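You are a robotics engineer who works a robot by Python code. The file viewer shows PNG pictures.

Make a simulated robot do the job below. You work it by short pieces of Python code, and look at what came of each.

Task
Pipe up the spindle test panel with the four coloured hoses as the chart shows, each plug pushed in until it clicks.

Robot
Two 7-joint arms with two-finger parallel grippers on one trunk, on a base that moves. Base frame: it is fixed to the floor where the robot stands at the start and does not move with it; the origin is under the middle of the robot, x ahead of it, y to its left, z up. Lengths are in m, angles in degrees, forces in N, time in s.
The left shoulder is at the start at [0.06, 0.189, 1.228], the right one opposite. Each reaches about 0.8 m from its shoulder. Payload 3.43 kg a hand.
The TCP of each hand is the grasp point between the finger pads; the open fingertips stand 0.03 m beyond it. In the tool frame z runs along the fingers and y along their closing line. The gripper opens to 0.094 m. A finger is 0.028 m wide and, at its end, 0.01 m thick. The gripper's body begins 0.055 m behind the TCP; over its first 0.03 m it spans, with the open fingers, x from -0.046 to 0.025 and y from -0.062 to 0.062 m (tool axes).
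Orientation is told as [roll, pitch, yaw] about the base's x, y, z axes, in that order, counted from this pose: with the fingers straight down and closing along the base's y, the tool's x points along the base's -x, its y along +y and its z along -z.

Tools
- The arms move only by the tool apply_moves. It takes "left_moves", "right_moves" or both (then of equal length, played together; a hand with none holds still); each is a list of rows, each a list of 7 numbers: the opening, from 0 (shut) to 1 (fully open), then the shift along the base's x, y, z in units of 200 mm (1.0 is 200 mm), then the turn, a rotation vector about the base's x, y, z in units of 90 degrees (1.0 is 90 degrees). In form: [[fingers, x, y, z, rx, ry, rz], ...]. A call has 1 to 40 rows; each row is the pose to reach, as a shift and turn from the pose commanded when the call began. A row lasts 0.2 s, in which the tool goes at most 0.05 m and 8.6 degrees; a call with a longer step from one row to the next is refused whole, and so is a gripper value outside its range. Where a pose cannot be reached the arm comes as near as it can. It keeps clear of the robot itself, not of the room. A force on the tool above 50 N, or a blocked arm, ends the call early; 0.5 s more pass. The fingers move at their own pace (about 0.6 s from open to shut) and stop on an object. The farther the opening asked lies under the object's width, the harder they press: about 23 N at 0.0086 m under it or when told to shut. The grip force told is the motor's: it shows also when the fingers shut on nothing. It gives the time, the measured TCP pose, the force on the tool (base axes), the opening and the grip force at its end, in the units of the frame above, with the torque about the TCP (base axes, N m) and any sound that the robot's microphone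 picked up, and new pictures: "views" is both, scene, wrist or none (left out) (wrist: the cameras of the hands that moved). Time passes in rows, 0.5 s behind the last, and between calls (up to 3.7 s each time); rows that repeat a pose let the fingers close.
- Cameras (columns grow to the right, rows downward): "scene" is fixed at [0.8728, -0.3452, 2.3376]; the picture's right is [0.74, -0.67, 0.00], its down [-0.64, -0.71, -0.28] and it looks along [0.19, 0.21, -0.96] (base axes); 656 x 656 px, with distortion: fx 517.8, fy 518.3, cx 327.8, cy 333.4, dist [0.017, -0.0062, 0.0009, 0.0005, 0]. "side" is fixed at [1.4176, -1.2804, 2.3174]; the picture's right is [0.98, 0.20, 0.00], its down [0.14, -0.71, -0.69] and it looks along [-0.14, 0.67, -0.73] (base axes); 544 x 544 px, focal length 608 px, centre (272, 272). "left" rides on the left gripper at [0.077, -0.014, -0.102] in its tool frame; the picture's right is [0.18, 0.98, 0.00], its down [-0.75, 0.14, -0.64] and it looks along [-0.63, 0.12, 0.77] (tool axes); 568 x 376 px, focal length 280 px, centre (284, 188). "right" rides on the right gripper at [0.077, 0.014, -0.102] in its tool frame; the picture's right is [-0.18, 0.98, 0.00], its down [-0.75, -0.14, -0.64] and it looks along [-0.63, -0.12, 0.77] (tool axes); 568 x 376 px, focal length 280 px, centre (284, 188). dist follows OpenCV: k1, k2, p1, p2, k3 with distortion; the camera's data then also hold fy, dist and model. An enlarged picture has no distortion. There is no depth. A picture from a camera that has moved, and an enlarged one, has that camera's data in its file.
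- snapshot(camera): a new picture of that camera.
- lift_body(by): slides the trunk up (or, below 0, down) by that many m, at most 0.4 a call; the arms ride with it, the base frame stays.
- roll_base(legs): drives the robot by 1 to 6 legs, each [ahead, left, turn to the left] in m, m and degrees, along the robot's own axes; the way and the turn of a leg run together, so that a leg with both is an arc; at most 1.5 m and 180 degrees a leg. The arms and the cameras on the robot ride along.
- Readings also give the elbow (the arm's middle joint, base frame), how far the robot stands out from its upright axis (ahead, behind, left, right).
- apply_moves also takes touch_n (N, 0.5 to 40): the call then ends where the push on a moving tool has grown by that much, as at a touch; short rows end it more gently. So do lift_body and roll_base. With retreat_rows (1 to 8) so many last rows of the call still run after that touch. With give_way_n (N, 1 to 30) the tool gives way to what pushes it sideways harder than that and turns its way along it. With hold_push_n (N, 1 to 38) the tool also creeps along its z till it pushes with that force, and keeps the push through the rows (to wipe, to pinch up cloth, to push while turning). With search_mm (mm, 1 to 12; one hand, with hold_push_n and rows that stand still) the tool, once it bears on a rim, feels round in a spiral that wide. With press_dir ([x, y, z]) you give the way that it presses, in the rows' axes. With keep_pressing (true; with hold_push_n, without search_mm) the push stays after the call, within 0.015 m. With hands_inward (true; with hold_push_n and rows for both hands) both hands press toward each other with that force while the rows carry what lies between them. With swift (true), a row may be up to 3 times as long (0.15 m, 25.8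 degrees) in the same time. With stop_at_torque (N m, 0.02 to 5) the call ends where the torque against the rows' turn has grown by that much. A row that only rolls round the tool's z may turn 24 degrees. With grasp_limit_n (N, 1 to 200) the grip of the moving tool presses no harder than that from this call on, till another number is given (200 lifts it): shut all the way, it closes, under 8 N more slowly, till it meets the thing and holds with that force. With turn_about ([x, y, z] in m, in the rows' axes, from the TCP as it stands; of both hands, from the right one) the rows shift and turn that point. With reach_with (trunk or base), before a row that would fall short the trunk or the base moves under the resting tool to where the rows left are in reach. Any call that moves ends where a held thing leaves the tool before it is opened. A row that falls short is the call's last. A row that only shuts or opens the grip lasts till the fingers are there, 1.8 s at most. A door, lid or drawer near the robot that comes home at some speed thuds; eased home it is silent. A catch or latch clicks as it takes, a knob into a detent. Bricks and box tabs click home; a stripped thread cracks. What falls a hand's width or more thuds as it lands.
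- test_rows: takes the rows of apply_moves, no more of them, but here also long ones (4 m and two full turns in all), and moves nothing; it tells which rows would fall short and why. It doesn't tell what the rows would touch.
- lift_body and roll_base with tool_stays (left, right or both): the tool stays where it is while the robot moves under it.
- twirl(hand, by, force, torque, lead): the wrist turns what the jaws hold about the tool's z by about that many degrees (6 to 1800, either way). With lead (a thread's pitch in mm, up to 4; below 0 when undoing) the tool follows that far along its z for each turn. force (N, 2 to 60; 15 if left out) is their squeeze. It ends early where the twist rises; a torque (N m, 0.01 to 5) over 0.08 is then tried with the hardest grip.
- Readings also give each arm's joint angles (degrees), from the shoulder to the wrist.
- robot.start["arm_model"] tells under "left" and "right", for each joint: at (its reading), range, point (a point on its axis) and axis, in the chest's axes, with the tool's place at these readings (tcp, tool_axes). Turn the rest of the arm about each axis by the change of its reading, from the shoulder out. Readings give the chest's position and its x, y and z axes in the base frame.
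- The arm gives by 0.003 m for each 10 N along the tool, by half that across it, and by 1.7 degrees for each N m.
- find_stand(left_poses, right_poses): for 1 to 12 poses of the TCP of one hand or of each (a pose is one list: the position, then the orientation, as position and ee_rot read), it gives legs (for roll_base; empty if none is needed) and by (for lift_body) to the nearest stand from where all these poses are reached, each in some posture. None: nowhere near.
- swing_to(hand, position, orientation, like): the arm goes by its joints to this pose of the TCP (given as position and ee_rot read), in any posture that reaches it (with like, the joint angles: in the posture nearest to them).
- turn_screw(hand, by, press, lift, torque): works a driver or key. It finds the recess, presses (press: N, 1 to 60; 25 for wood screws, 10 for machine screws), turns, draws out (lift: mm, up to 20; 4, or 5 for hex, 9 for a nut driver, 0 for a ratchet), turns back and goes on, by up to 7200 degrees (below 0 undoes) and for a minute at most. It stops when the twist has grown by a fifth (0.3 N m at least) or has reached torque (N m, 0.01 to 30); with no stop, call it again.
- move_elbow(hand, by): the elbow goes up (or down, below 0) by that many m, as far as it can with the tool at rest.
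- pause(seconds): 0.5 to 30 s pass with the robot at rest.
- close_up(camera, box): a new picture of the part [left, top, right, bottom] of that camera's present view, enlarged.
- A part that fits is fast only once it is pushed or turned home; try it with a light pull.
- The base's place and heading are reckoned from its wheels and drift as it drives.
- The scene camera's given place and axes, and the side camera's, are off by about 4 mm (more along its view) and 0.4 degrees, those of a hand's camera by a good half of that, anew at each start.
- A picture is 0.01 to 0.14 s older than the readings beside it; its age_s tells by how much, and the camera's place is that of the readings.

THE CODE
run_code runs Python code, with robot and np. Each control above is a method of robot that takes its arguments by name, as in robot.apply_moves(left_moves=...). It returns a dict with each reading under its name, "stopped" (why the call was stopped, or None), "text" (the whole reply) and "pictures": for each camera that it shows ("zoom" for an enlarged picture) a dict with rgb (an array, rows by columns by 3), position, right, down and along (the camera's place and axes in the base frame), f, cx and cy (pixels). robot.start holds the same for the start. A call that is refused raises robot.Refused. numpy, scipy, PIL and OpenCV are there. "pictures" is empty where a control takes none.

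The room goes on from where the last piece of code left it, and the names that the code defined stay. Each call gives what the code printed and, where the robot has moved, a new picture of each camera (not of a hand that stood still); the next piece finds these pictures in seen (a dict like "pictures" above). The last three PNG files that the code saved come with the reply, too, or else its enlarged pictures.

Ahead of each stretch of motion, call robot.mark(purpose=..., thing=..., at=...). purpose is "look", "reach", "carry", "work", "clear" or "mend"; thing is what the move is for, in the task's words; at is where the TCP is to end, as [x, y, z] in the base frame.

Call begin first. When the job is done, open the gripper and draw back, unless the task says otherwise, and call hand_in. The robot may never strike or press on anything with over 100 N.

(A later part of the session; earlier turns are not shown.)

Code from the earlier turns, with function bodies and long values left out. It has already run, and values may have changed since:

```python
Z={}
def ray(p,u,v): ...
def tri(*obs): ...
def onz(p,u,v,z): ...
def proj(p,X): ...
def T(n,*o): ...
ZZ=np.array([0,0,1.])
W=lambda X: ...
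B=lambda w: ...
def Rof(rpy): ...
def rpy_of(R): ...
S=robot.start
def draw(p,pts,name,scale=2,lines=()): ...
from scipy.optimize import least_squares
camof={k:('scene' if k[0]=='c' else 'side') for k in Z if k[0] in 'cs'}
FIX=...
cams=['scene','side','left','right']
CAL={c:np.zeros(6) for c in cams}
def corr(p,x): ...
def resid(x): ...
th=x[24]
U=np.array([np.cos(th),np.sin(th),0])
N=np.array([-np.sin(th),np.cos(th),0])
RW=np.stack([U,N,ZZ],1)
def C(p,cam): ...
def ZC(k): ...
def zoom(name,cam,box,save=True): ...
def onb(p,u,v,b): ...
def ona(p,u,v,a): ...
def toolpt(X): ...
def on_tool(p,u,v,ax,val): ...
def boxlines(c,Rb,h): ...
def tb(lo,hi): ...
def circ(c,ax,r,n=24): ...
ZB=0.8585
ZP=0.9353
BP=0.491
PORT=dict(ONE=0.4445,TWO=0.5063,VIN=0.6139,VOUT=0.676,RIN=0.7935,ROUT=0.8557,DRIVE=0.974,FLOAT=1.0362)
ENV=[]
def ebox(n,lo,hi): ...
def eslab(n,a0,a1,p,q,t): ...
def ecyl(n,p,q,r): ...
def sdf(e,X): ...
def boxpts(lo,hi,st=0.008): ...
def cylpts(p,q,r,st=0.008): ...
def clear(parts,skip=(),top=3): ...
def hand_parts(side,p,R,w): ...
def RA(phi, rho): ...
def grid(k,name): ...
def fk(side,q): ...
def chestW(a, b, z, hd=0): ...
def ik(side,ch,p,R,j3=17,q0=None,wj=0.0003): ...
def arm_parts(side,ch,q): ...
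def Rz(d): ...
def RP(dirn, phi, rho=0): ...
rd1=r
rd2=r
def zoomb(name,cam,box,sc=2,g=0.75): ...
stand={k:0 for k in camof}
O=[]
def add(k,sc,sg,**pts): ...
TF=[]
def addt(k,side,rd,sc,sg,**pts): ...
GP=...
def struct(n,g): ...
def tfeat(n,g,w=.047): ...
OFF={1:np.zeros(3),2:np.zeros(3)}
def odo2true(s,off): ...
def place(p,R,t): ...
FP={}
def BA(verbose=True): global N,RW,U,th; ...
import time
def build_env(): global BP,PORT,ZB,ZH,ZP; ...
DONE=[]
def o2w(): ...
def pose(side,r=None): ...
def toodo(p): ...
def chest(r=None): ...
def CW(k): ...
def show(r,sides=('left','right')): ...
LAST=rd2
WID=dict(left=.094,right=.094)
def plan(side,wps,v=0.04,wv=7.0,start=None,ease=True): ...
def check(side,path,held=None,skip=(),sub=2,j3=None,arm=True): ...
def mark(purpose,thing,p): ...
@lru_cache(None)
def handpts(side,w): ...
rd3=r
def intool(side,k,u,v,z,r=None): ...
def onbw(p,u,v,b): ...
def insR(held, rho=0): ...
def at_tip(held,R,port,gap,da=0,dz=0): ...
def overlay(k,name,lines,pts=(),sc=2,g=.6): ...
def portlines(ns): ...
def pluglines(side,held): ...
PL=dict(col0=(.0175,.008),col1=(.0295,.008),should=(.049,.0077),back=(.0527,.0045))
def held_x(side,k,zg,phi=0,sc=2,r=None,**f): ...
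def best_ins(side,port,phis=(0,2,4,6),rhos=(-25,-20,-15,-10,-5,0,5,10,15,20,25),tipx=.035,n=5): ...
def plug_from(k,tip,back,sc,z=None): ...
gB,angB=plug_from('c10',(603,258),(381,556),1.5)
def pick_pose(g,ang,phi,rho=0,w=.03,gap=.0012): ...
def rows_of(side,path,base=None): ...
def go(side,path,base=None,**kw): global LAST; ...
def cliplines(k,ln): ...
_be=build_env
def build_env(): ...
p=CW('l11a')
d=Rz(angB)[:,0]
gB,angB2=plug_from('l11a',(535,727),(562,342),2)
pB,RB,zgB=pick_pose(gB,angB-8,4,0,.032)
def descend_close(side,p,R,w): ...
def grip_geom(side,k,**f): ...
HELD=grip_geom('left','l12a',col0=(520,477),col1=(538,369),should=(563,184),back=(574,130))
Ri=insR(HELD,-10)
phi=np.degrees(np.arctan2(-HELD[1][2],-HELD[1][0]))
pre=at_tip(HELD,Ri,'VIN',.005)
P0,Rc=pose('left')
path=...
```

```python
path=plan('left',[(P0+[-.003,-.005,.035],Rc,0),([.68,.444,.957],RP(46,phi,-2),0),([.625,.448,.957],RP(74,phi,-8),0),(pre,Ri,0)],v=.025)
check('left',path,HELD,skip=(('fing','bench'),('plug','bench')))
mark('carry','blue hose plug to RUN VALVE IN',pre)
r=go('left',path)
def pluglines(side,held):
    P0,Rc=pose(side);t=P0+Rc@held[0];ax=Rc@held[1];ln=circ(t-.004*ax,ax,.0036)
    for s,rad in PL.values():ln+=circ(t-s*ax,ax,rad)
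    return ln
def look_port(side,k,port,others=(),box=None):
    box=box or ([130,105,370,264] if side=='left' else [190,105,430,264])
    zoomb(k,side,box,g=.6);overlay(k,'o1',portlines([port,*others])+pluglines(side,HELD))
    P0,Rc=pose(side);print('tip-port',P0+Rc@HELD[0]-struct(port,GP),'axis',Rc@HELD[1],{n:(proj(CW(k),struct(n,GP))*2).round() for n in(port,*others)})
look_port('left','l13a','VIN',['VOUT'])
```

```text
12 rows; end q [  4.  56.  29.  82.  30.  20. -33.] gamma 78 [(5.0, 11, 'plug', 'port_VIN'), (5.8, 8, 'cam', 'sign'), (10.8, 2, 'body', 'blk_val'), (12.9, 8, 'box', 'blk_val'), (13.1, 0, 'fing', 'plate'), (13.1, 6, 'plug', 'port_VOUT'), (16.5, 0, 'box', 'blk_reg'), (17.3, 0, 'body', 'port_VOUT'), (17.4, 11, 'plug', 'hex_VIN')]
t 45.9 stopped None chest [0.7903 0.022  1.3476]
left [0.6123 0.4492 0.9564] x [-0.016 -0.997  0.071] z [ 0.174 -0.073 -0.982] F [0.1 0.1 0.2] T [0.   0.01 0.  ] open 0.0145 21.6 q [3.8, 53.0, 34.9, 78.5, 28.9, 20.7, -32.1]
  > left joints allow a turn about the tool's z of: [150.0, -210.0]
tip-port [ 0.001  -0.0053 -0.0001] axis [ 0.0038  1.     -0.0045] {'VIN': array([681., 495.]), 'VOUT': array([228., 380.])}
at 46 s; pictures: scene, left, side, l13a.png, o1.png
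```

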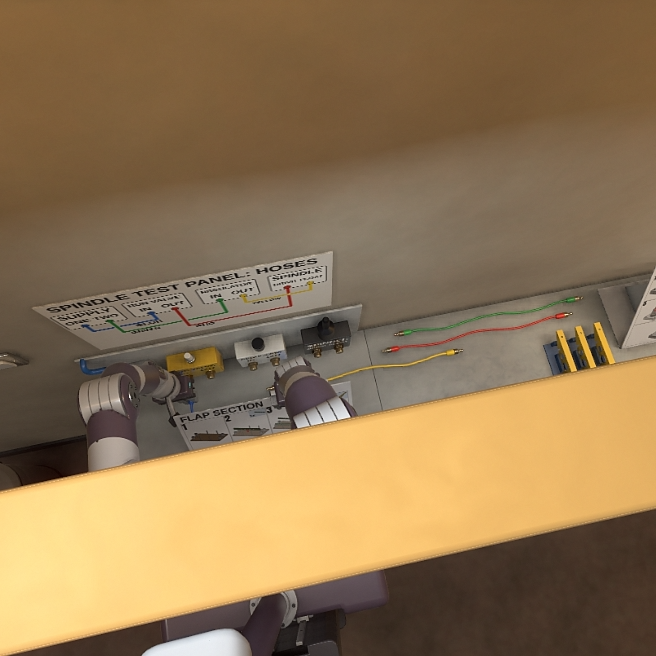

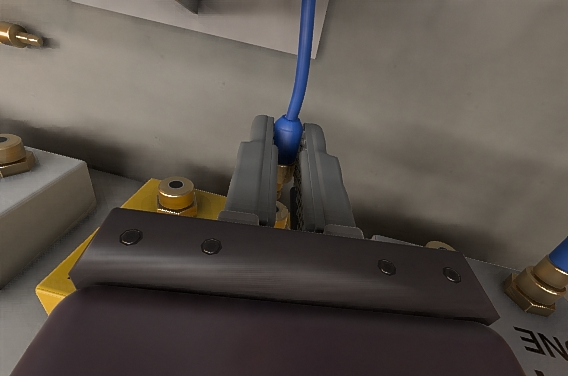

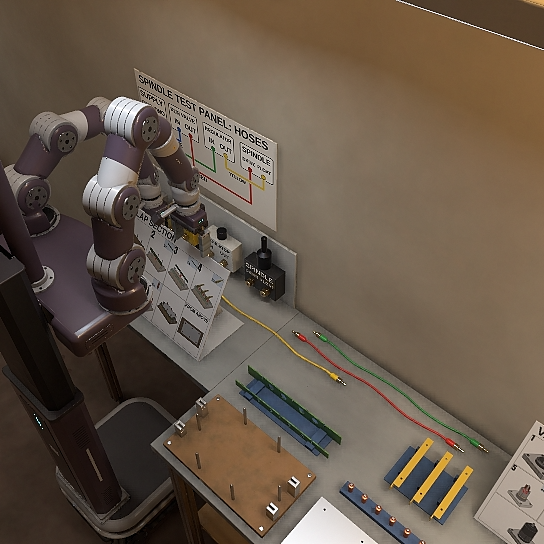

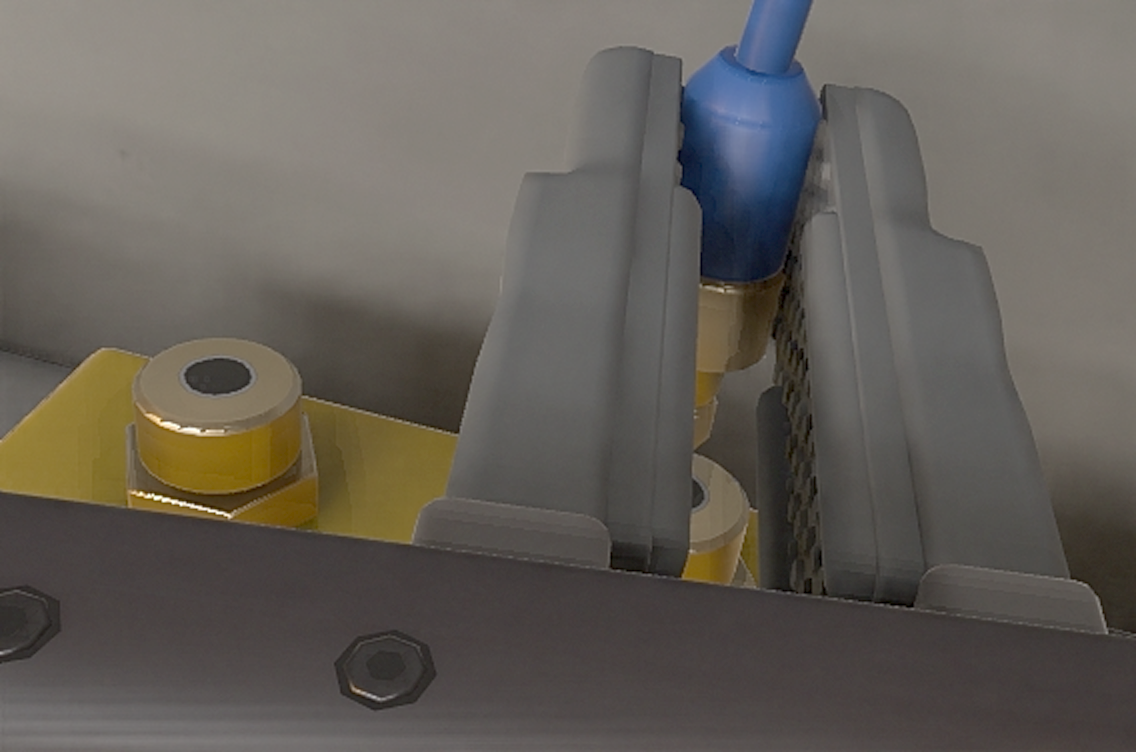

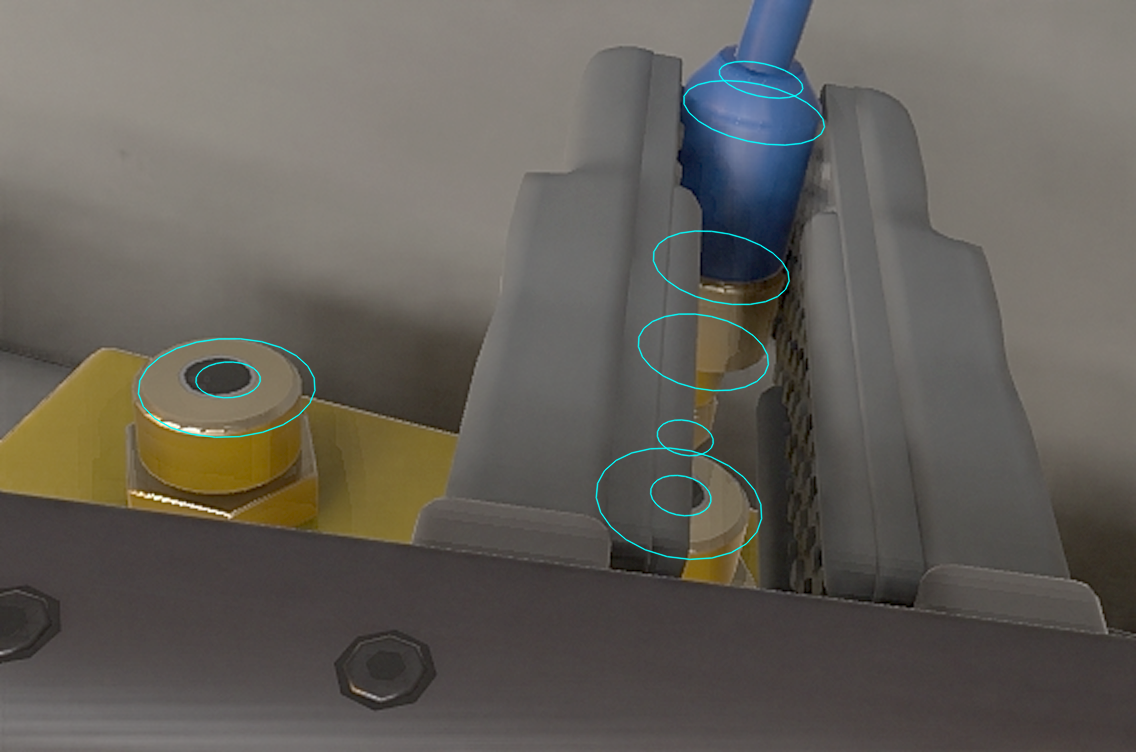

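```python
def cam_in_tool(side,k,rd):
    p=Z[k];R=Rof(rd[side+'_ee_rot']);return R.T@(p['position']-np.array(rd[side+'_position'])),R.T@np.stack([p['right'],p['down'],p['along']],1)
for side,k,rd in[('left','L0',S),('left','L1',rd1),('left','L2',rd2),('left','L3',rd3),('left','l13a',LAST),('right','R0',S),('right','R1',rd1),('right','R2',rd2)]:
    t,M=cam_in_tool(side,k,rd);print(side,k,t,M[:,2],M[:,0])
sn=robot.snapshot(camera='left');print(sn['text']);Z['tmp']=sn['pictures']['left'];print(cam_in_tool('left','tmp',LAST))
```

```text
left L0 [ 0.076  -0.0138 -0.1012] [-0.6313  0.1182  0.7664] [ 0.1839  0.9829 -0.0002]
left L1 [ 0.0767 -0.0145 -0.1013] [-0.6306  0.1177  0.7671] [0.1845 0.9828 0.0009]
left L2 [ 0.0759 -0.0145 -0.101 ] [-0.6323  0.1192  0.7655] [0.1853 0.9826 0.0001]
left L3 [ 0.0774 -0.0158 -0.1029] [-0.6313  0.1179  0.7664] [ 0.1834  0.983  -0.0003]
left l13a [ 0.0763 -0.0142 -0.1018] [-0.632   0.1156  0.7663] [0.1851 0.9827 0.0043]
right R0 [ 0.0767  0.0147 -0.102 ] [-0.6315 -0.1208  0.7659] [-0.1855  0.9826  0.002 ]
right R1 [ 0.0758  0.0161 -0.1021] [-0.6329 -0.1189  0.7651] [-0.1839  0.9829  0.0006]
right R2 [ 0.0746  0.0142 -0.1023] [-0.6315 -0.1172  0.7664] [-0.1825  0.9831 -0.    ]
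taken
(array([ 0.0763, -0.0142, -0.1018]), array([[ 0.1851, -0.7525, -0.632 ],
       [ 0.9827,  0.1447,  0.1156],
       [ 0.0043, -0.6425,  0.7663]]))
at 46 s; pictures: none, as the robot has not moved
```

```python
def mount(side):
    s=-1 if side=='left' else 1
    al=np.array([-.6315,-.1185*s,.7663]);rt=np.array([-.1843*s,.9829,0]);rt-=al*(rt@al)/(al@al);al/=np.linalg.norm(al);rt/=np.linalg.norm(rt)
    return np.array([.0765,.0145*s,-.1018]),np.stack([rt,np.cross(al,rt),al],1)
def tool_of(k):
    side=camof[k];p=place(Z[k],*o2w());t,M=mount(side);Mw=np.stack([p['right'],p['down'],p['along']],1)
    u,_,vt=np.linalg.svd(Mw@M.T);R=u@vt;return p['position']-R@t,R
def held_x(side,k,zg,phi=0,sc=2,**f):
    P0,Rc=tool_of(k);p=CW(k);out=[]
    ax=np.array([-np.cos(np.radians(phi)),0,-np.sin(np.radians(phi))]);up=np.array([np.sin(np.radians(phi)),0,-np.cos(np.radians(phi))])
    for n,(u,v) in f.items():
        o,d=ray(p,u/sc,v/sc);o=Rc.T@(o-P0);d=Rc.T@d;s,rad=PL[n];c=np.array([0,0,zg])+rad*up
        X=o+d*((c-o)@up)/(d@up);out.append((X-c)@ax+s)
    print('tip distances',np.round(out,4))
    return np.array([0,0,zg])+np.mean(out)*ax,ax
def grip_geom(side,k,**f):
    P1,R1=tool_of(k);P2,R2=pose(side);phi=np.degrees(np.arcsin((R1[2,0]+R2[2,0])/2));zg=(ZH-(P1[2]+P2[2])/2)/R1[2,2]
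    h=held_x(side,k,zg,phi,**f);print('phi',round(phi,2),'zg',round(zg,4),P1[2],P2[2],h);return h
def pluglines(k,held):
    P0,Rc=tool_of(k);t=P0+Rc@held[0];ax=Rc@held[1];ln=circ(t-.004*ax,ax,.0036)
    for s,rad in PL.values():ln+=circ(t-s*ax,ax,rad)
    return ln
def look_port(side,k,port,others=(),box=None):
    box=box or ([130,105,370,264] if side=='left' else [190,105,430,264])
    zoomb(k,side,box,g=.6);overlay(k,'o1',portlines([port,*others])+pluglines(k,HELD))
    P0,Rc=tool_of(k);print('tip-port',P0+Rc@HELD[0]-struct(port,GP),'axis',Rc@HELD[1],{n:(proj(CW(k),struct(n,GP))*2).round() for n in(port,*others)})
print(tool_of('l12a')[0],tool_of('l13a')[0],pose('left')[0])
HELD=held_x('left','l13a',.0243,3.9,col0=(712,372),col1=(728,282),should=(750,126),back=(760,83));print(HELD)
add('l13a',2,1.5,VOUT=(219,376));add('l13a',2,2,VIN=(675,493),val_bot_fr=(102,347));add('L12',1,1,VOUT=(497,217))
BA(False);build_env();print(CAL['left'][:3],np.degrees(CAL['left'][3:]),ZH,ZP,BP,PORT)
look_port('left','l13b','VIN',['VOUT'])
```

```text
[0.736  0.4516 0.8909] [0.6124 0.4494 0.9564] [0.6123 0.4492 0.9564]
tip distances [0.0347 0.0345 0.0356 0.0358]
(array([-0.0351,  0.    ,  0.0219]), array([-0.9977,  0.    , -0.068 ]))
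[ 0.0009  0.     -0.0032] [ 0.1775 -0.4138 -0.1465] 0.8662502462870745 0.9330433618887808 0.4898143541811615 {'ONE': np.float64(0.44600483156547055), 'TWO': np.float64(0.5081347701974799), 'VIN': np.float64(0.6161959683849425), 'VOUT': np.float64(0.6783259070169518), 'RIN': np.float64(0.7957575719703474), 'ROUT': np.float64(0.8578875106023567), 'DRIVE': np.float64(0.9755281246051261), 'FLOAT': np.float64(1.0376580632371353)}
tip-port [ 0.0008 -0.0071 -0.0006] axis [ 0.002   1.     -0.0039] {'VIN': array([678., 494.]), 'VOUT': array([226., 378.])}
at 46 s; pictures: l13b.png, o1.png
```

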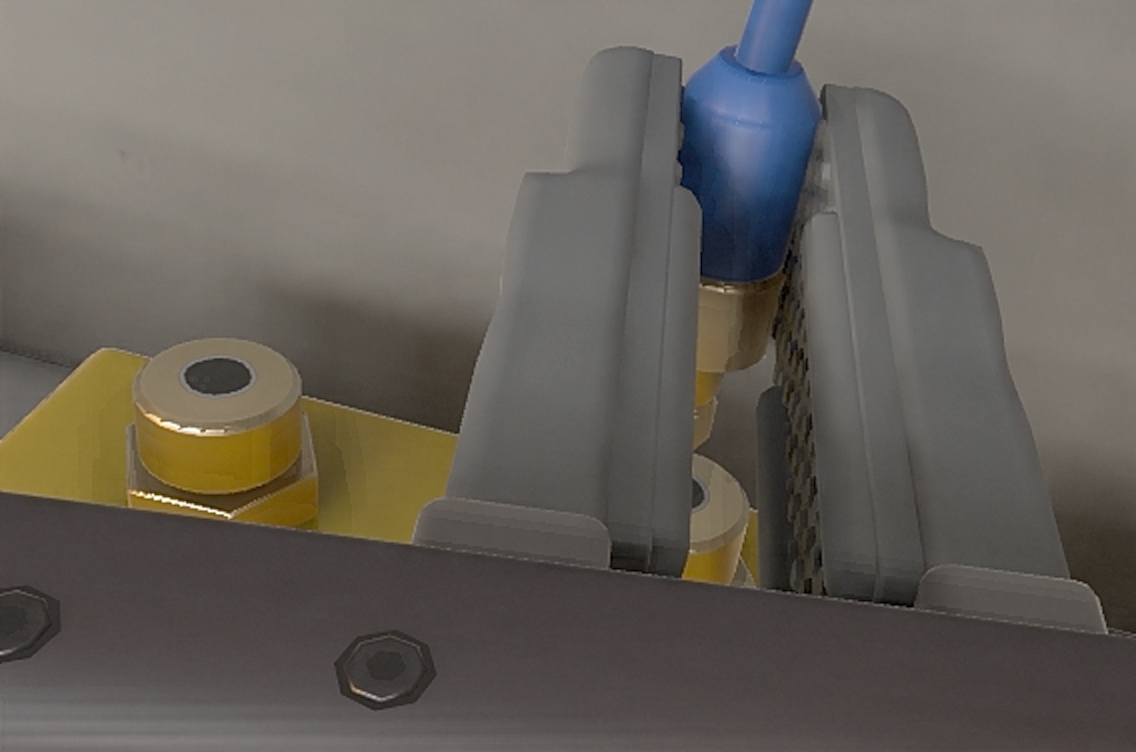

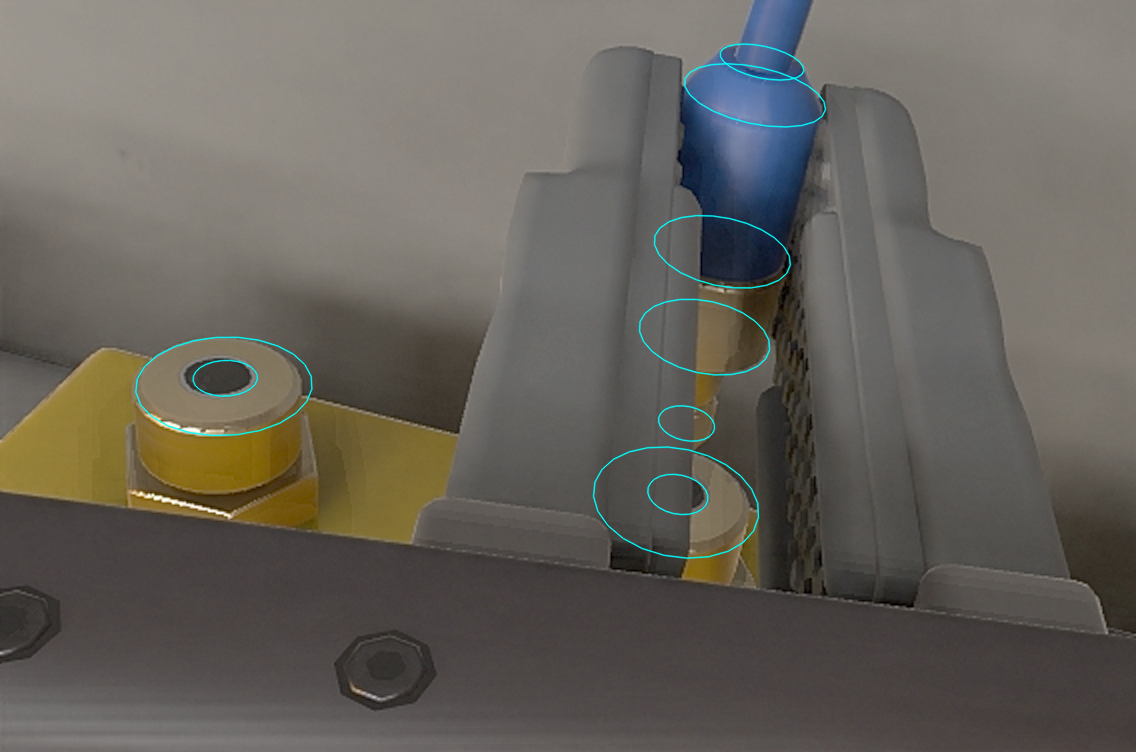

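```python
def depth(side,port):
    P0,Rc=pose(side);return P0+Rc@HELD[0]-struct(port,GP)
def insert(side,port,k,thing,dl=(0,0),push=.0185):
    global CMD
    Pk,Rk=tool_of(k);e=Pk+Rk@HELD[0]-struct(port,GP);P0,Rc=pose(side);lat=np.array([-e[0]+dl[0],0,-e[2]+dl[1]])
    ds=[-.003,.001,.005,.008,.0105];ds=[d for d in ds if d>e[1]+.0005]
    path=[(P0+lat+[0,d-e[1],0],Rc,0) for d in ds]
    mark('work',thing,P0+lat+[0,.0175-e[1],0])
    r=go(side,path,touch_n=7);d=depth(side,port);print('depth',d)
    if d[1]<.006: print('NOT IN THE BORE');return r
    P0,Rc=pose(side);n=int(np.ceil(push/.0022))
    r=go(side,[(P0+[0,push*(i+1)/n,0],Rc,0) for i in range(n)],touch_n=25);print('depth',depth(side,port))
    CMD=(P0+[0,push,0],Rc)
    return r
r=insert('left','VIN','l13b','blue hose plug into RUN VALVE IN',dl=(.0004,0))
zoomb('l14a','left',[190,100,390,232])
```

```text
t 47.4 stopped None chest [0.7906 0.0213 1.3476]
left [0.6114 0.4653 0.9582] x [-0.015 -0.997  0.075] z [ 0.176 -0.076 -0.981] F [-1.7 -3.9  0.9] T [-0.05  0.08  0.03] open 0.0145 21.9 q [3.6, 55.6, 31.9, 76.1, 25.3, 23.4, -28.1]
  > left joints allow a turn about the tool's z of: [150.0, -200.0]
depth [-0.0005  0.0088  0.001 ]
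t 49.7 stopped None chest [0.7914 0.019  1.3484]
left [0.611  0.4772 0.9578] x [-0.02  -0.996  0.092] z [ 0.177 -0.095 -0.98 ] F [ -1.9 -16.3   2.5] T [-0.4   0.02  0.  ] open 0.0146 22.5 q [3.5, 59.0, 28.7, 72.8, 21.7, 27.4, -24.2]
  > left joints allow a turn about the tool's z of: [150.0, -200.0]
  > heard: snap
depth [-0.0006  0.0202  0.0001]
at 50 s; pictures: scene, left, side, l14a.png
```

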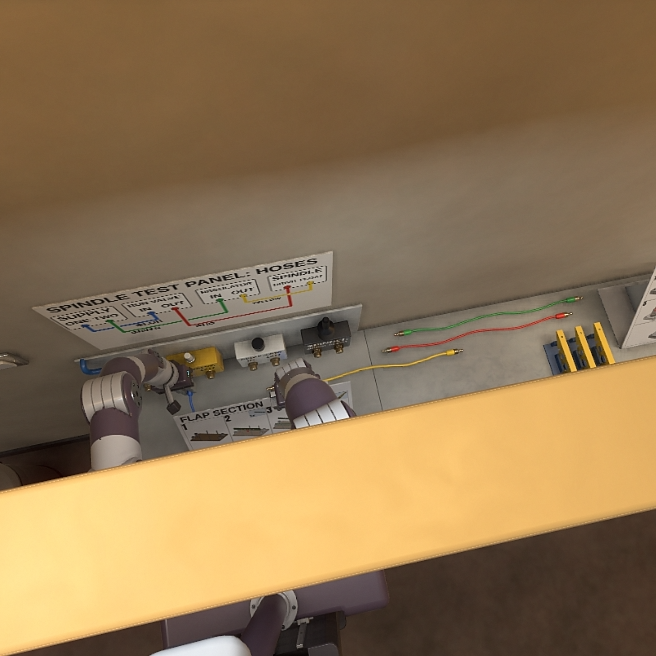

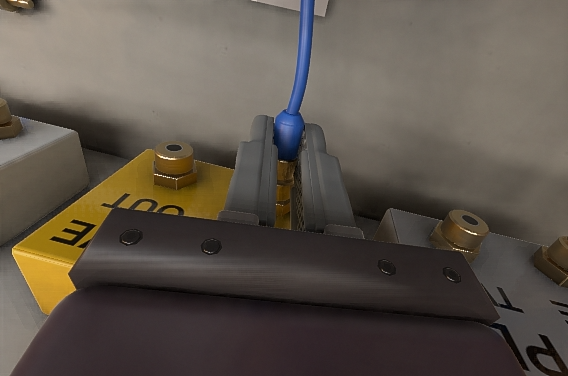

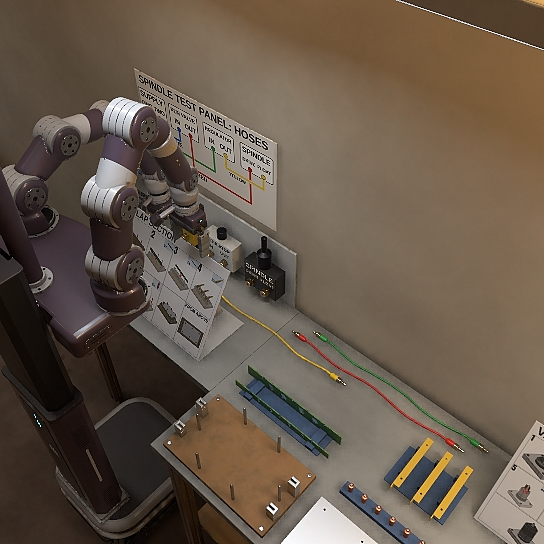

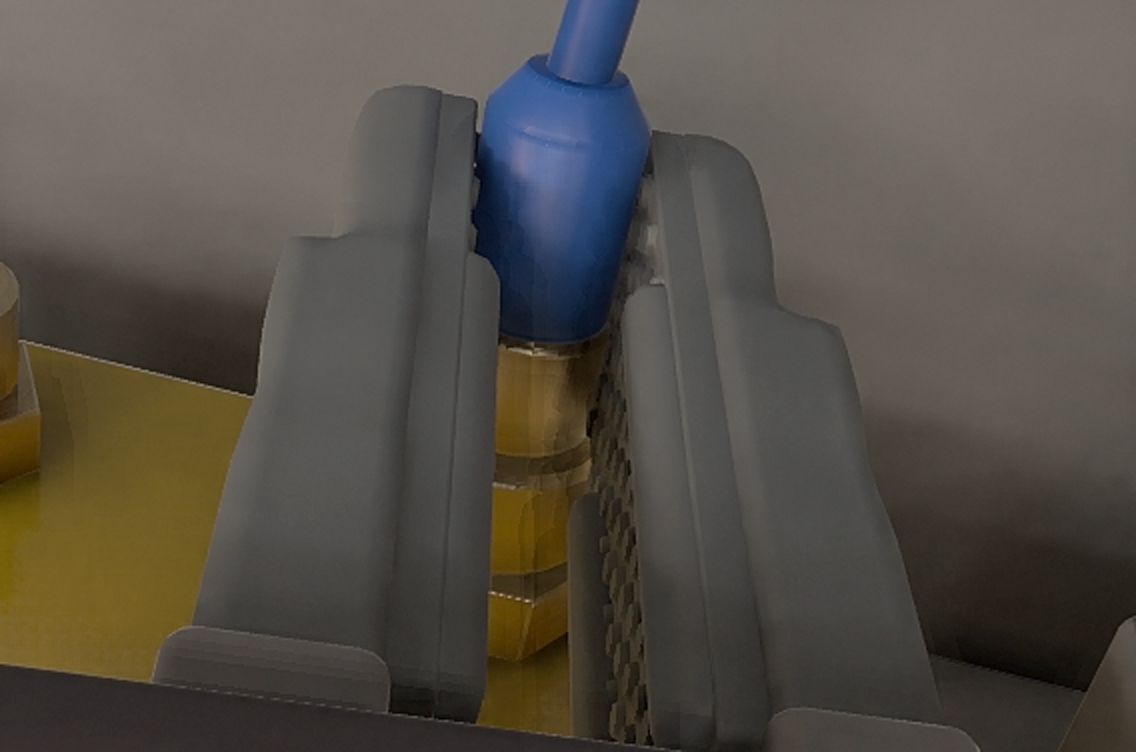

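```python
def pull(side,thing):
    global CMD
    P0,Rc=pose(side);F=(o2w()[0]@LAST[side+'_ft_force'])[1];d=-F/1900+.0035
    mark('work',thing,P0)
    r=go(side,[(P0-[0,d*s,0],Rc,0) for s in(.3,.6,.85,1,1,1)]);P1,R1=pose(side)
    F1=o2w()[0]@r[side+'_mean force'];print('moved',P1-P0,'mean F',F1.round(1))
    CMD=(P1-[0,F1[1]/1900,0],R1);return r
r=pull('left','light pull on the blue plug in RUN VALVE IN')
DONE.append('VIN');build_env()
for pn in('ROUT','FLOAT','VOUT','DRIVE','RIN','TWO'):_=best_ins('right',pn,phis=(0,2,3,4,5,6),tipx=.036,n=3)
gY,angY=plug_from('c2',(513,471),(623,449),1)
```

```text
t 51.0 stopped None chest [0.7909 0.0245 1.3462]
left [0.611  0.4767 0.9574] x [-0.015 -0.997  0.071] z [ 0.176 -0.073 -0.982] F [ 0.1  5.4 -4.7] T [-0.07 -0.03  0.03] open 0.0142 21.3 q [3.5, 56.8, 30.7, 74.6, 24.3, 24.5, -27.0]
  > left_mean force: [2.31, 3.36, -4.6]
  > right_mean force: [0.05, -0.2, -0.26]
  > left joints allow a turn about the tool's z of: [150.0, -200.0]
moved [ 0.     -0.0004 -0.0004] mean F [ 0.3  4.1 -4.6]
right ROUT (7.5, 4, 10, [(7.5, 'cam', 'sign'), (8.1, 'box', 'blk_reg')])
right ROUT (7.4, 2, 25, [(7.4, 'box', 'blk_reg'), (8.2, 'cam', 'sign')])
right ROUT (7.1, 5, 10, [(7.1, 'box', 'blk_reg'), (7.6, 'body', 'blk_reg')])
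right FLOAT (10.1, 0, 15, [(10.1, 'box', 'blk_spi'), (12.5, 'cam', 'sign')])
right FLOAT (9.3, 0, 20, [(9.3, 'box', 'blk_spi'), (14.5, 'body', 'blk_spi')])
right FLOAT (9.0, 0, 25, [(9.0, 'box', 'blk_spi'), (14.4, 'body', 'blk_spi')])
right VOUT (7.8, 5, 5, [(7.8, 'body', 'blk_val'), (8.5, 'cam', 'sign')])
right VOUT (7.5, 4, 10, [(7.5, 'cam', 'sign'), (8.1, 'box', 'blk_val')])
right VOUT (7.4, 2, 25, [(7.4, 'box', 'blk_val'), (8.2, 'cam', 'sign')])
right DRIVE (9.0, 0, -25, [(9.0, 'box', 'blk_spi'), (9.4, 'cam', 'sign')])
right DRIVE (7.7, 2, -20, [(7.7, 'box', 'blk_spi'), (9.6, 'cam', 'sign')])
right DRIVE (7.6, 3, -15, [(7.6, 'box', 'blk_spi'), (8.9, 'cam', 'sign')])
right RIN (9.0, 0, -25, [(9.0, 'box', 'blk_reg'), (9.4, 'cam', 'sign')])
right RIN (8.1, 4, -10, [(8.1, 'box', 'blk_reg'), (8.7, 'cam', 'sign')])
right RIN (7.7, 2, -20, [(7.7, 'box', 'blk_reg'), (9.6, 'cam', 'sign')])
right TWO (13.9, 0, 5, [(13.9, 'box', 'blk_sup'), (15.0, 'body', 'blk_sup')])
right TWO (12.7, 0, 0, [(12.7, 'box', 'pipe'), (15.4, 'box', 'pipe2')])
right TWO (12.1, 2, 5, [(12.1, 'body', 'blk_sup'), (12.2, 'box', 'blk_sup')])
tip [0.8143 0.4444 0.8663] back [0.8677 0.4442 0.8663] L 0.0534 dir 179.8 grip [0.8497 0.4443 0.8663]
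at 51 s; pictures: scene, side
```

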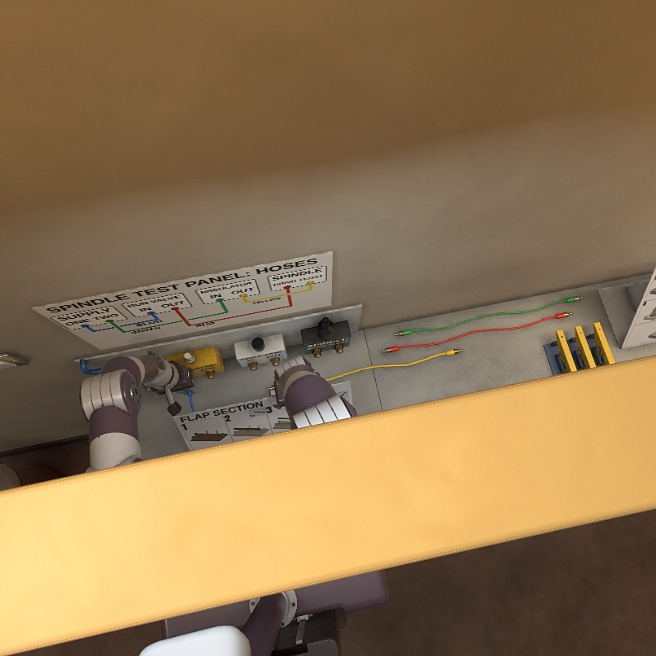

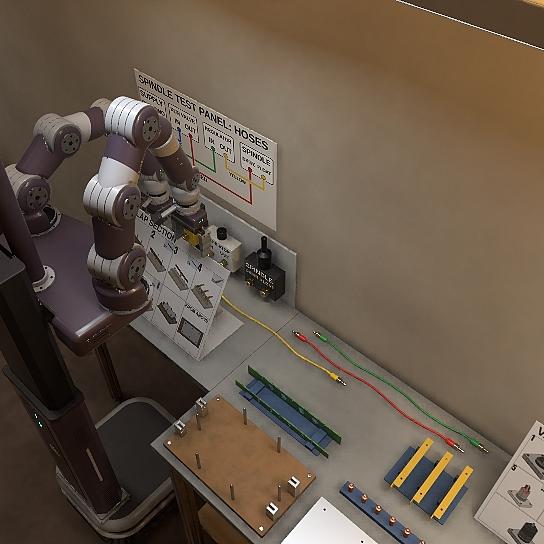

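```python
gY=gY+[.001,0,0]
pY,RY,zgY=pick_pose(gY,180,4.3,-2,.030);print(pY,zgY)
WID['left']=.032;st=(CMD[0]+[0,.001,0],CMD[1])
pl_=[(st[0],st[1],.032)]*2+plan('left',[(st[0]+[-.006,-.012,.028],st[1],.032),([.545,.445,1.02],RA(2,-5),.032),([.46,.38,1.10],RP(95,0),.04),([.39,.28,1.17],RP(110,0),.04)],start=st,v=.035)
check('left',pl_,skip=(('fing','plug_VIN'),('fing','port_VIN')))
pr_=plan('right',[([.885,.425,1.185],RP(135,2),.06),([.858,.446,1.12],RP(175,4.3,-1),.036),(pY+[0,.002,.095],RY,.030)],v=.035)
check('right',pr_)
def pad(a,b):
    n=max(len(a),len(b));return a+[a[-1]]*(n-len(a)),b+[b[-1]]*(n-len(b))
pl_,pr_=pad(pl_,pr_);rl=rows_of('left',pl_,CMD);rr=rows_of('right',pr_)
print(robot.test_rows(left_moves=rl,right_moves=rr)['text'])
```

```text
[0.8488 0.4434 0.8912] 0.02503475848075449
15 rows; end q [ 47.   8.  31. 117.   0.  24. -27.] gamma 66 [(6.2, 0, 'body', 'blk_val'), (6.2, 3, 'cam', 'sign'), (8.6, 0, 'box', 'blk_val'), (13.8, 0, 'fing', 'hex_VIN'), (14.1, 0, 'body', 'blk_sup'), (15.1, 0, 'body', 'btn0'), (16.2, 0, 'fing', 'blk_val')]
18 rows; end q [-22.  57.  16.  96. -22.  13. -46.] gamma 78 []
every row is in reach
at 51 s; pictures: scene, side
```

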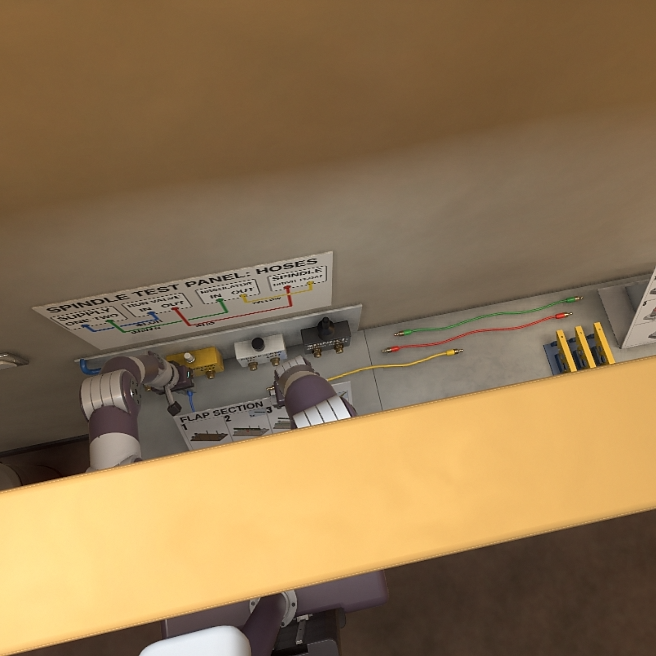

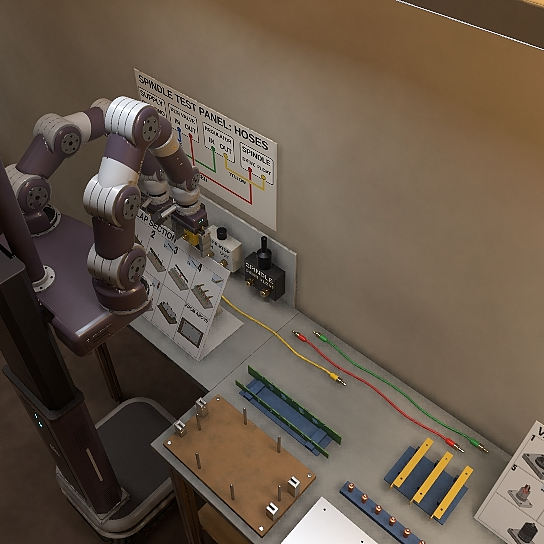

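```python
pl_=[(st[0],st[1],.032)]*2+plan('left',[(st[0]+[-.008,-.007,.022],st[1],.032),([.545,.452,1.015],RA(2,-5),.032),([.46,.38,1.10],RP(95,0),.04),([.39,.28,1.17],RP(110,0),.04)],start=st,v=.035)
check('left',pl_,skip=(('fing','plug_VIN'),('fing','port_VIN')))
pl_,pr_=pad(pl_,pr_);rl=rows_of('left',pl_,CMD);rr=rows_of('right',pr_)
mark('reach','yellow hose, left plug (left hand clears the blue plug)',pY)
r=robot.apply_moves(left_moves=rl,right_moves=rr);LAST=r;WID.update(left=.04,right=.03);show(r)
zoomb('r3a','right',[160,0,568,270],g=.7)
p=CW('r3a')
print({n:(proj(p,X)*2).round() for n,X in dict(tip=gY+[-.036,0,0],back=gY+[.0167,0,0],ROUT=struct('ROUT',GP),RIN=struct('RIN',GP),rtfr=struct('reg_top_fr',GP),rbfr=struct('reg_bot_fr',GP),rtfl=struct('reg_top_fl',GP)).items()})
zoomb('r3b','right',[0,0,408,270],g=.7)
p=CW('r3b')
print({n:(proj(p,X)*2).round() for n,X in dict(tip=gY+[-.036,0,0],back=gY+[.0167,0,0],ROUT=struct('ROUT',GP),RIN=struct('RIN',GP),rtfr=struct('reg_top_fr',GP),rbfr=struct('reg_bot_fr',GP),rtfl=struct('reg_top_fl',GP)).items()})
```

```text
15 rows; end q [ 47.   8.  31. 117.   0.  24. -27.] gamma 66 [(6.2, 0, 'body', 'blk_val'), (8.6, 0, 'box', 'blk_val'), (10.7, 3, 'cam', 'sign'), (13.8, 0, 'fing', 'hex_VIN'), (14.1, 0, 'body', 'blk_sup'), (15.1, 0, 'body', 'btn0'), (16.2, 0, 'fing', 'blk_val')]
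t 55.6 stopped None chest [0.7901 0.0217 1.3473]
left [0.3927 0.2785 1.1701] x [ 0.341 -0.94  -0.005] z [-0.002  0.005 -1.   ] F [-0.4 -0.8 -0.2] T [ 0.02 -0.03  0.01] open 0.0404 0.1 q [46.6, 7.2, 30.7, 118.1, 0.4, 23.7, -27.2]
right [0.8475 0.4441 0.9883] x [ 0.997 -0.005  0.071] z [ 0.072  0.033 -0.997] F [ 0.6 -0.2  0. ] T [ 0.   -0.02  0.01] open 0.0302 0.1 q [-22.1, 53.0, 22.3, 91.9, -19.9, 13.2, -48.1]
  > left joints allow a turn about the tool's z of: [140.0, -190.0]
  > right joints allow a turn about the tool's z of: [230.0, -130.0]
{'tip': array([372., 384.]), 'back': array([340., 213.]), 'ROUT': array([135., 375.]), 'RIN': array([215., 583.]), 'rtfr': array([-250.,  414.]), 'rbfr': array([ 28., 212.]), 'rtfl': array([108., 914.])}
{'tip': array([818., 384.]), 'back': array([786., 213.]), 'ROUT': array([581., 375.]), 'RIN': array([660., 583.]), 'rtfr': array([195., 414.]), 'rbfr': array([473., 212.]), 'rtfl': array([554., 914.])}
at 56 s; pictures: scene, right, left, side, r3a.png, r3b.png
```

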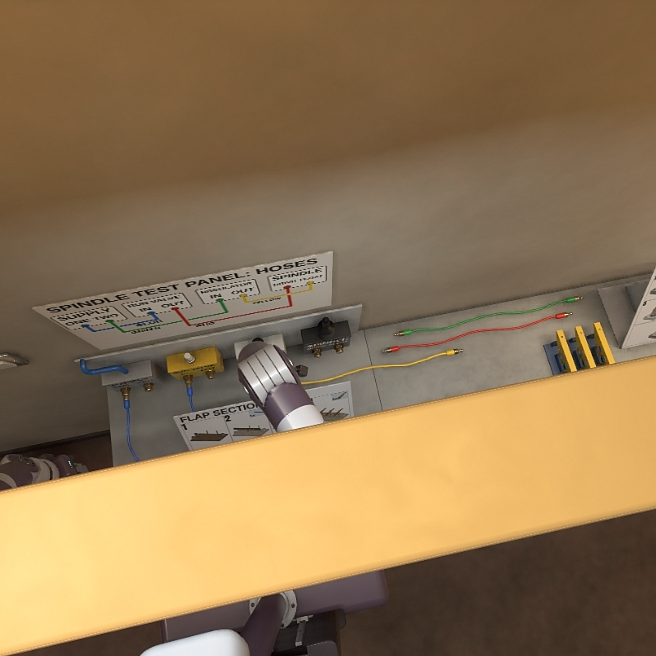

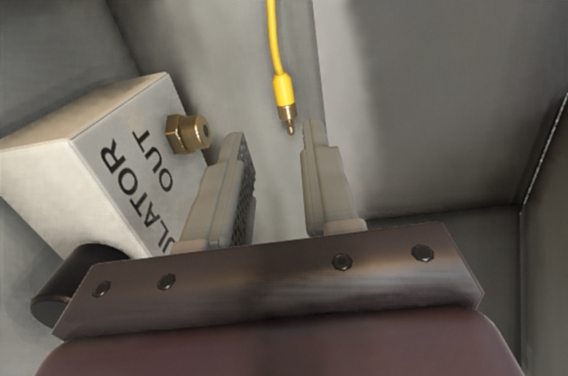

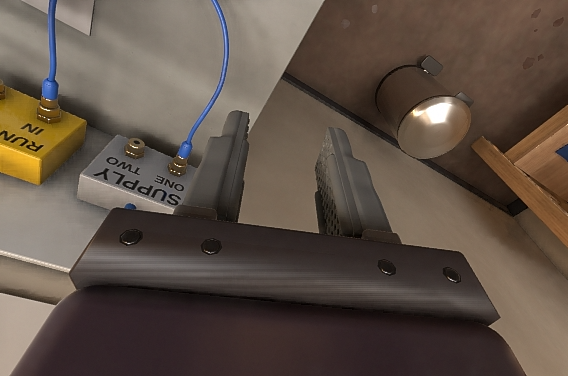

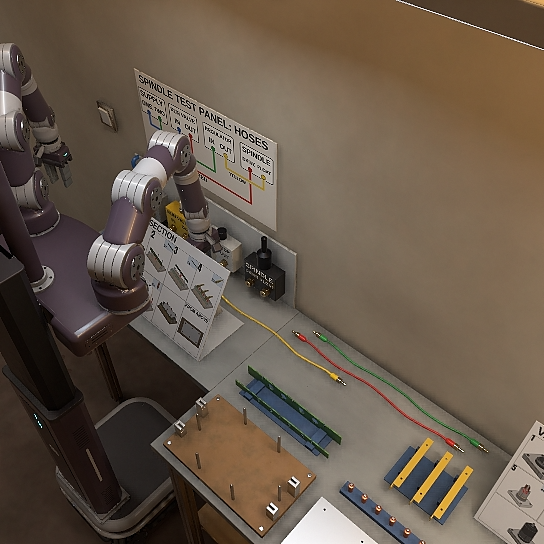

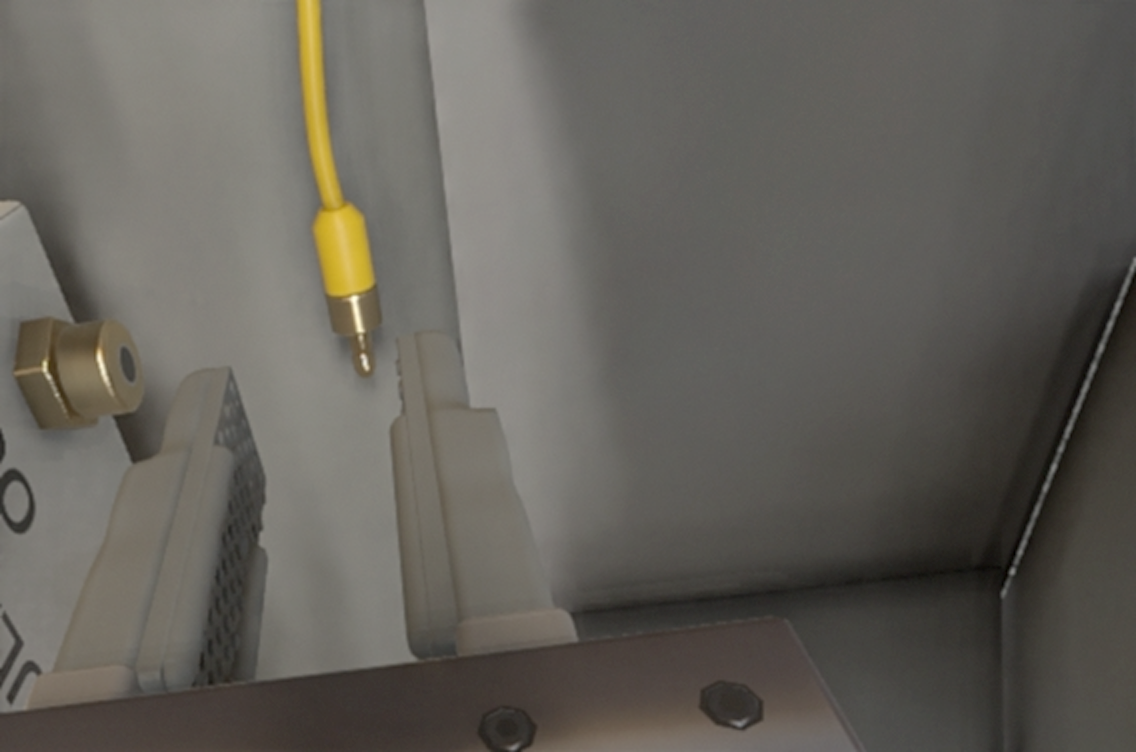

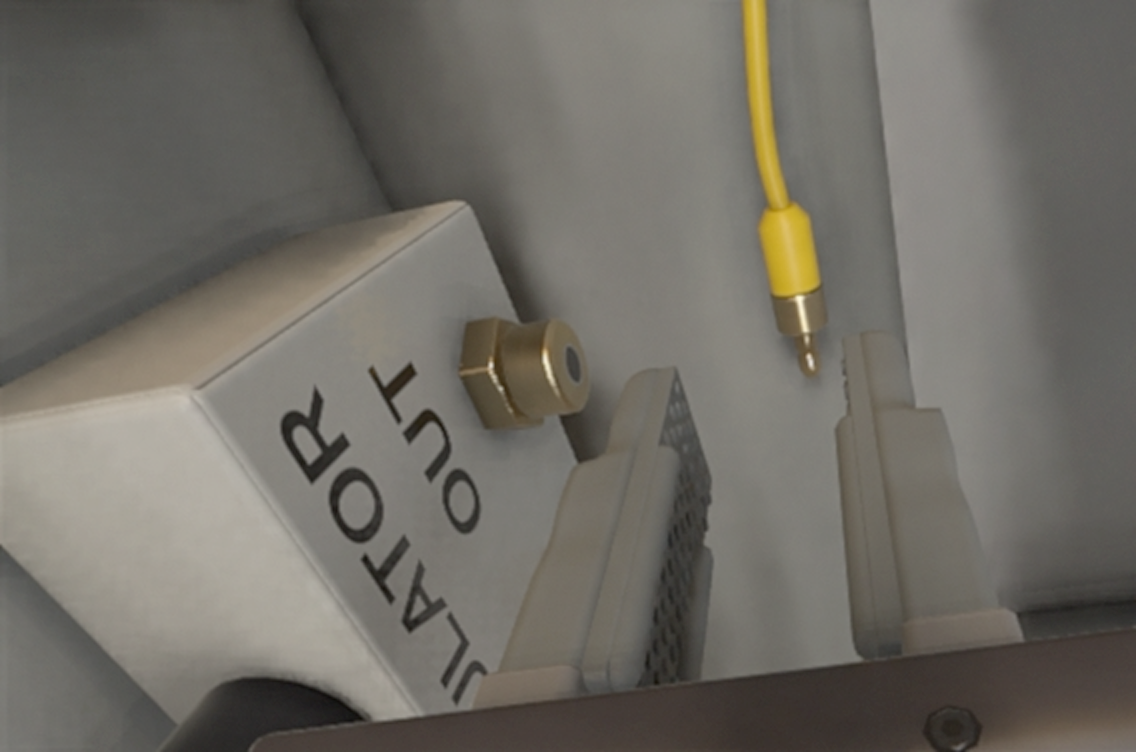

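```python
add('r3b',2,1.2,ROUT=(573,365));add('r3b',2,2,reg_top_fr=(191,390),reg_bot_fr=(467,201),yeL_tip=(811,376),yeL_back=(780,207))
add('c2',1,2,yeL_tip=(513,471),yeL_back=(623,449))
FP['yeL_tip']=B([.8143,.4444,ZH]);FP['yeL_back']=B([.8677,.4442,ZH])
VO={}
def vkey(k):return (camof[k],*np.round(Z[k]['position'],4))
def BA(verbose=True):
    global th,U,N,RW
    free=sorted({o[1] for o in O if struct(o[1],GP) is None});gk=list(GP)
    used=sorted({o[0] for o in O}|{o[0] for o in TF}|{'s7','c7'})
    vk=sorted({vkey(k) for k in used if camof[k] in('left','right')});n0=30+len(gk);n1=n0+3*len(free)
    def unpack(x):
        return {c:x[6*i:6*i+6] for i,c in enumerate(cams)},{1:x[24:27],2:x[27:30]},dict(zip(gk,x[30:n0])),dict(zip(free,x[n0:n1].reshape(-1,3))),dict(zip(vk,x[n1:].reshape(-1,3)))
    keyof={k:vkey(k) for k in used}
    def res(x,detail=False):
        cal,off,g,X,vo=unpack(x);Rw=Rz(np.degrees(g['th']));T={s:odo2true(s,off.get(s)) for s in(0,1,2)};Zc={};Zn={}
        for k in used:
            Zn[k]=corr(Z[k],cal[camof[k]])
            if camof[k] in('left','right'):
                R,t=T[stand.get(k,2)];Zc[k]=place(Zn[k],R,t+vo[keyof[k]])
            else:Zc[k]=Zn[k]
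        r=[];lab=[]
        for k,n,u,v,s in O:
            Xn=X[n] if n in X else Rw@struct(n,g);r+=list((proj(Zc[k],Xn)-[u,v])/s);lab+=[(k,n)]*2
        for k,side,rd,n,u,v,s in TF:
            f=tfeat(n,g,rd[side+'_opening']/2)
            if camof[k]==side:
                t,M=mount(side);pc=dict(Z[k],position=t,right=M[:,0],down=M[:,1],along=M[:,2]);q=proj(corr(pc,cal[side]),f)
            else:
                q=proj(Zc[k],T[2][0]@(np.array(rd[side+'_position'])+Rof(rd[side+'_ee_rot'])@f)+T[2][1]);s=s*2
            r+=list((q-[u,v])/s);lab+=[(k,n)]*2
        if detail:return sorted([(round(float(abs(a)),1),l) for a,l in zip(r,lab)],reverse=True)[:6]
        for k,Xf,u,v in FIX: r+=list((proj(Zc[k],Xf)-[u,v])/4.)
        for c in cams:
            s=1 if c in('scene','side') else .6
            r+=list(cal[c][:3]/(0.005*s))+list(cal[c][3:]/np.radians(0.4*s))
        z=np.array([X[n][2] for n in X if n.endswith('_back') or (n.endswith('_tip') and n!='sp_tip')]);r+=list((z-z.mean())/0.001)
        r+=[(X[n][2]-z.mean()+.008)/.0015 for n in('bench_fl','inner','seam_wall')]
        r+=[(g['sx']-.025)/.001,(g['fx']-.014)/.001,g['fy']/.0005,(g['fz']-.03)/.001]
        r+=list(x[n1:]/.0007)
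        return np.array(r)
    x0=np.r_[np.concatenate([CAL[c] for c in cams]),OFF[1],OFF[2],[GP[k] for k in gk],np.concatenate([FP[n] for n in free]),np.concatenate([VO.get(k,np.zeros(3)) for k in vk])]
    s=least_squares(res,x0,loss='soft_l1',x_scale=0.01,max_nfev=10)
    cal,off,g,X,vo=unpack(s.x);CAL.update(cal);OFF.update(off);GP.update(g);FP.update(X);VO.update(vo)
    th=GP['th'];U=np.array([np.cos(th),np.sin(th),0]);N=np.array([-np.sin(th),np.cos(th),0]);RW=np.stack([U,N,ZZ],1);build_env()
    if verbose:
        print('cost',round(s.cost,1),len(s.fun),res(s.x,True))
        for c in cams:print(c,CAL[c][:3],np.degrees(CAL[c][3:]))
        print({k:(W([*v[:2],0])[:2],np.degrees(v[2])) for k,v in OFF.items()});print({k:round(float(v),4) for k,v in GP.items()},np.degrees(th),ZH)
        print([(k[0],(RW.T@v*1000).round(1)) for k,v in vo.items()])
t0=time.time();BA();print(time.time()-t0)
print(W(FP['yeL_tip']),W(FP['yeL_back']),W(FP['sign_tl']),W(FP['sign_tr']),W(FP['plate_bl']),pose('right')[0],tool_of('r3b')[0])
print('plate edge',onz(CW('r3b'),870/2,5/2,ZB+.003),onz(CW('r3b'),905/2,335/2,ZB+.003))
```

```text
cost 37.1 422 [(2.1, ('s1', 'sign_tl')), (1.9, ('s12', 'cm')), (1.4, ('s2', 'reg_top_fr')), (1.4, ('s1', 'sup_bot_fr')), (1.4, ('r2a', 'spi_top_fl')), (1.2, ('s2', 'reg_top_fr'))]
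scene [ 0.0018 -0.001   0.0096] [0.4259 0.1157 0.0316]
side [-0.0041  0.0046 -0.0041] [ 0.0885 -0.103  -0.2368]
left [ 0.0005 -0.0003 -0.0027] [ 0.1025 -0.1994 -0.1311]
right [ 0.0032 -0.0035 -0.0022] [0.1945 0.0086 0.114 ]
{1: (array([-0.0005, -0.0076]), np.float64(-0.15960884192174973)), 2: (array([ 0.0035, -0.0076]), np.float64(-0.015606076099148514))}
{'th': -0.5313, 'bf': 0.5116, 'zt': 1.0048, 'zo': 0.9073, 'bp': 0.4903, 'zp': 0.9331, 'hw': 0.0639, 'hp': 0.031, 'bb': 0.5556, 'sup': 0.4767, 'val': 0.6466, 'reg': 0.8266, 'spi': 1.0063, 'sx': 0.0246, 'sz': -0.0629, 'y1': 0.0391, 'y2': 0.0215, 'cy': 0.0464, 'fz': 0.0309, 'fx': 0.0137, 'fy': 0.0007} -30.44202103462702 0.8661019041527329
[('left', array([-0.1,  0.2,  0.3])), ('left', array([ 0.3, -0.1,  0.1])), ('left', array([ 0.8, -0.6,  0. ])), ('left', array([-0.6,  0.4, -0.2])), ('left', array([-0.5,  0.4, -0.2])), ('left', array([-0.1, -0.5,  0. ])), ('left', array([-0.5,  0.2,  0.3])), ('right', array([-0.4,  0.2,  0.1])), ('right', array([ 0.1, -0.2, -0.1])), ('right', array([ 0.4, -0.3, -0.5])), ('right', array([-0.7, -0.6,  0.6]))]
7.887471675872803
[0.8143 0.4452 0.8659] [0.8671 0.4449 0.866 ] [0.613  0.3729 1.1232] [1.0322 0.3709 1.1232] [0.6124 0.4143 0.8607] [0.8471 0.4443 0.9883] [0.8484 0.4445 0.987 ]
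plate edge [0.9092 0.4148 0.8611] [0.8222 0.4155 0.8611]
at 56 s; pictures: none, as the robot has not moved
```

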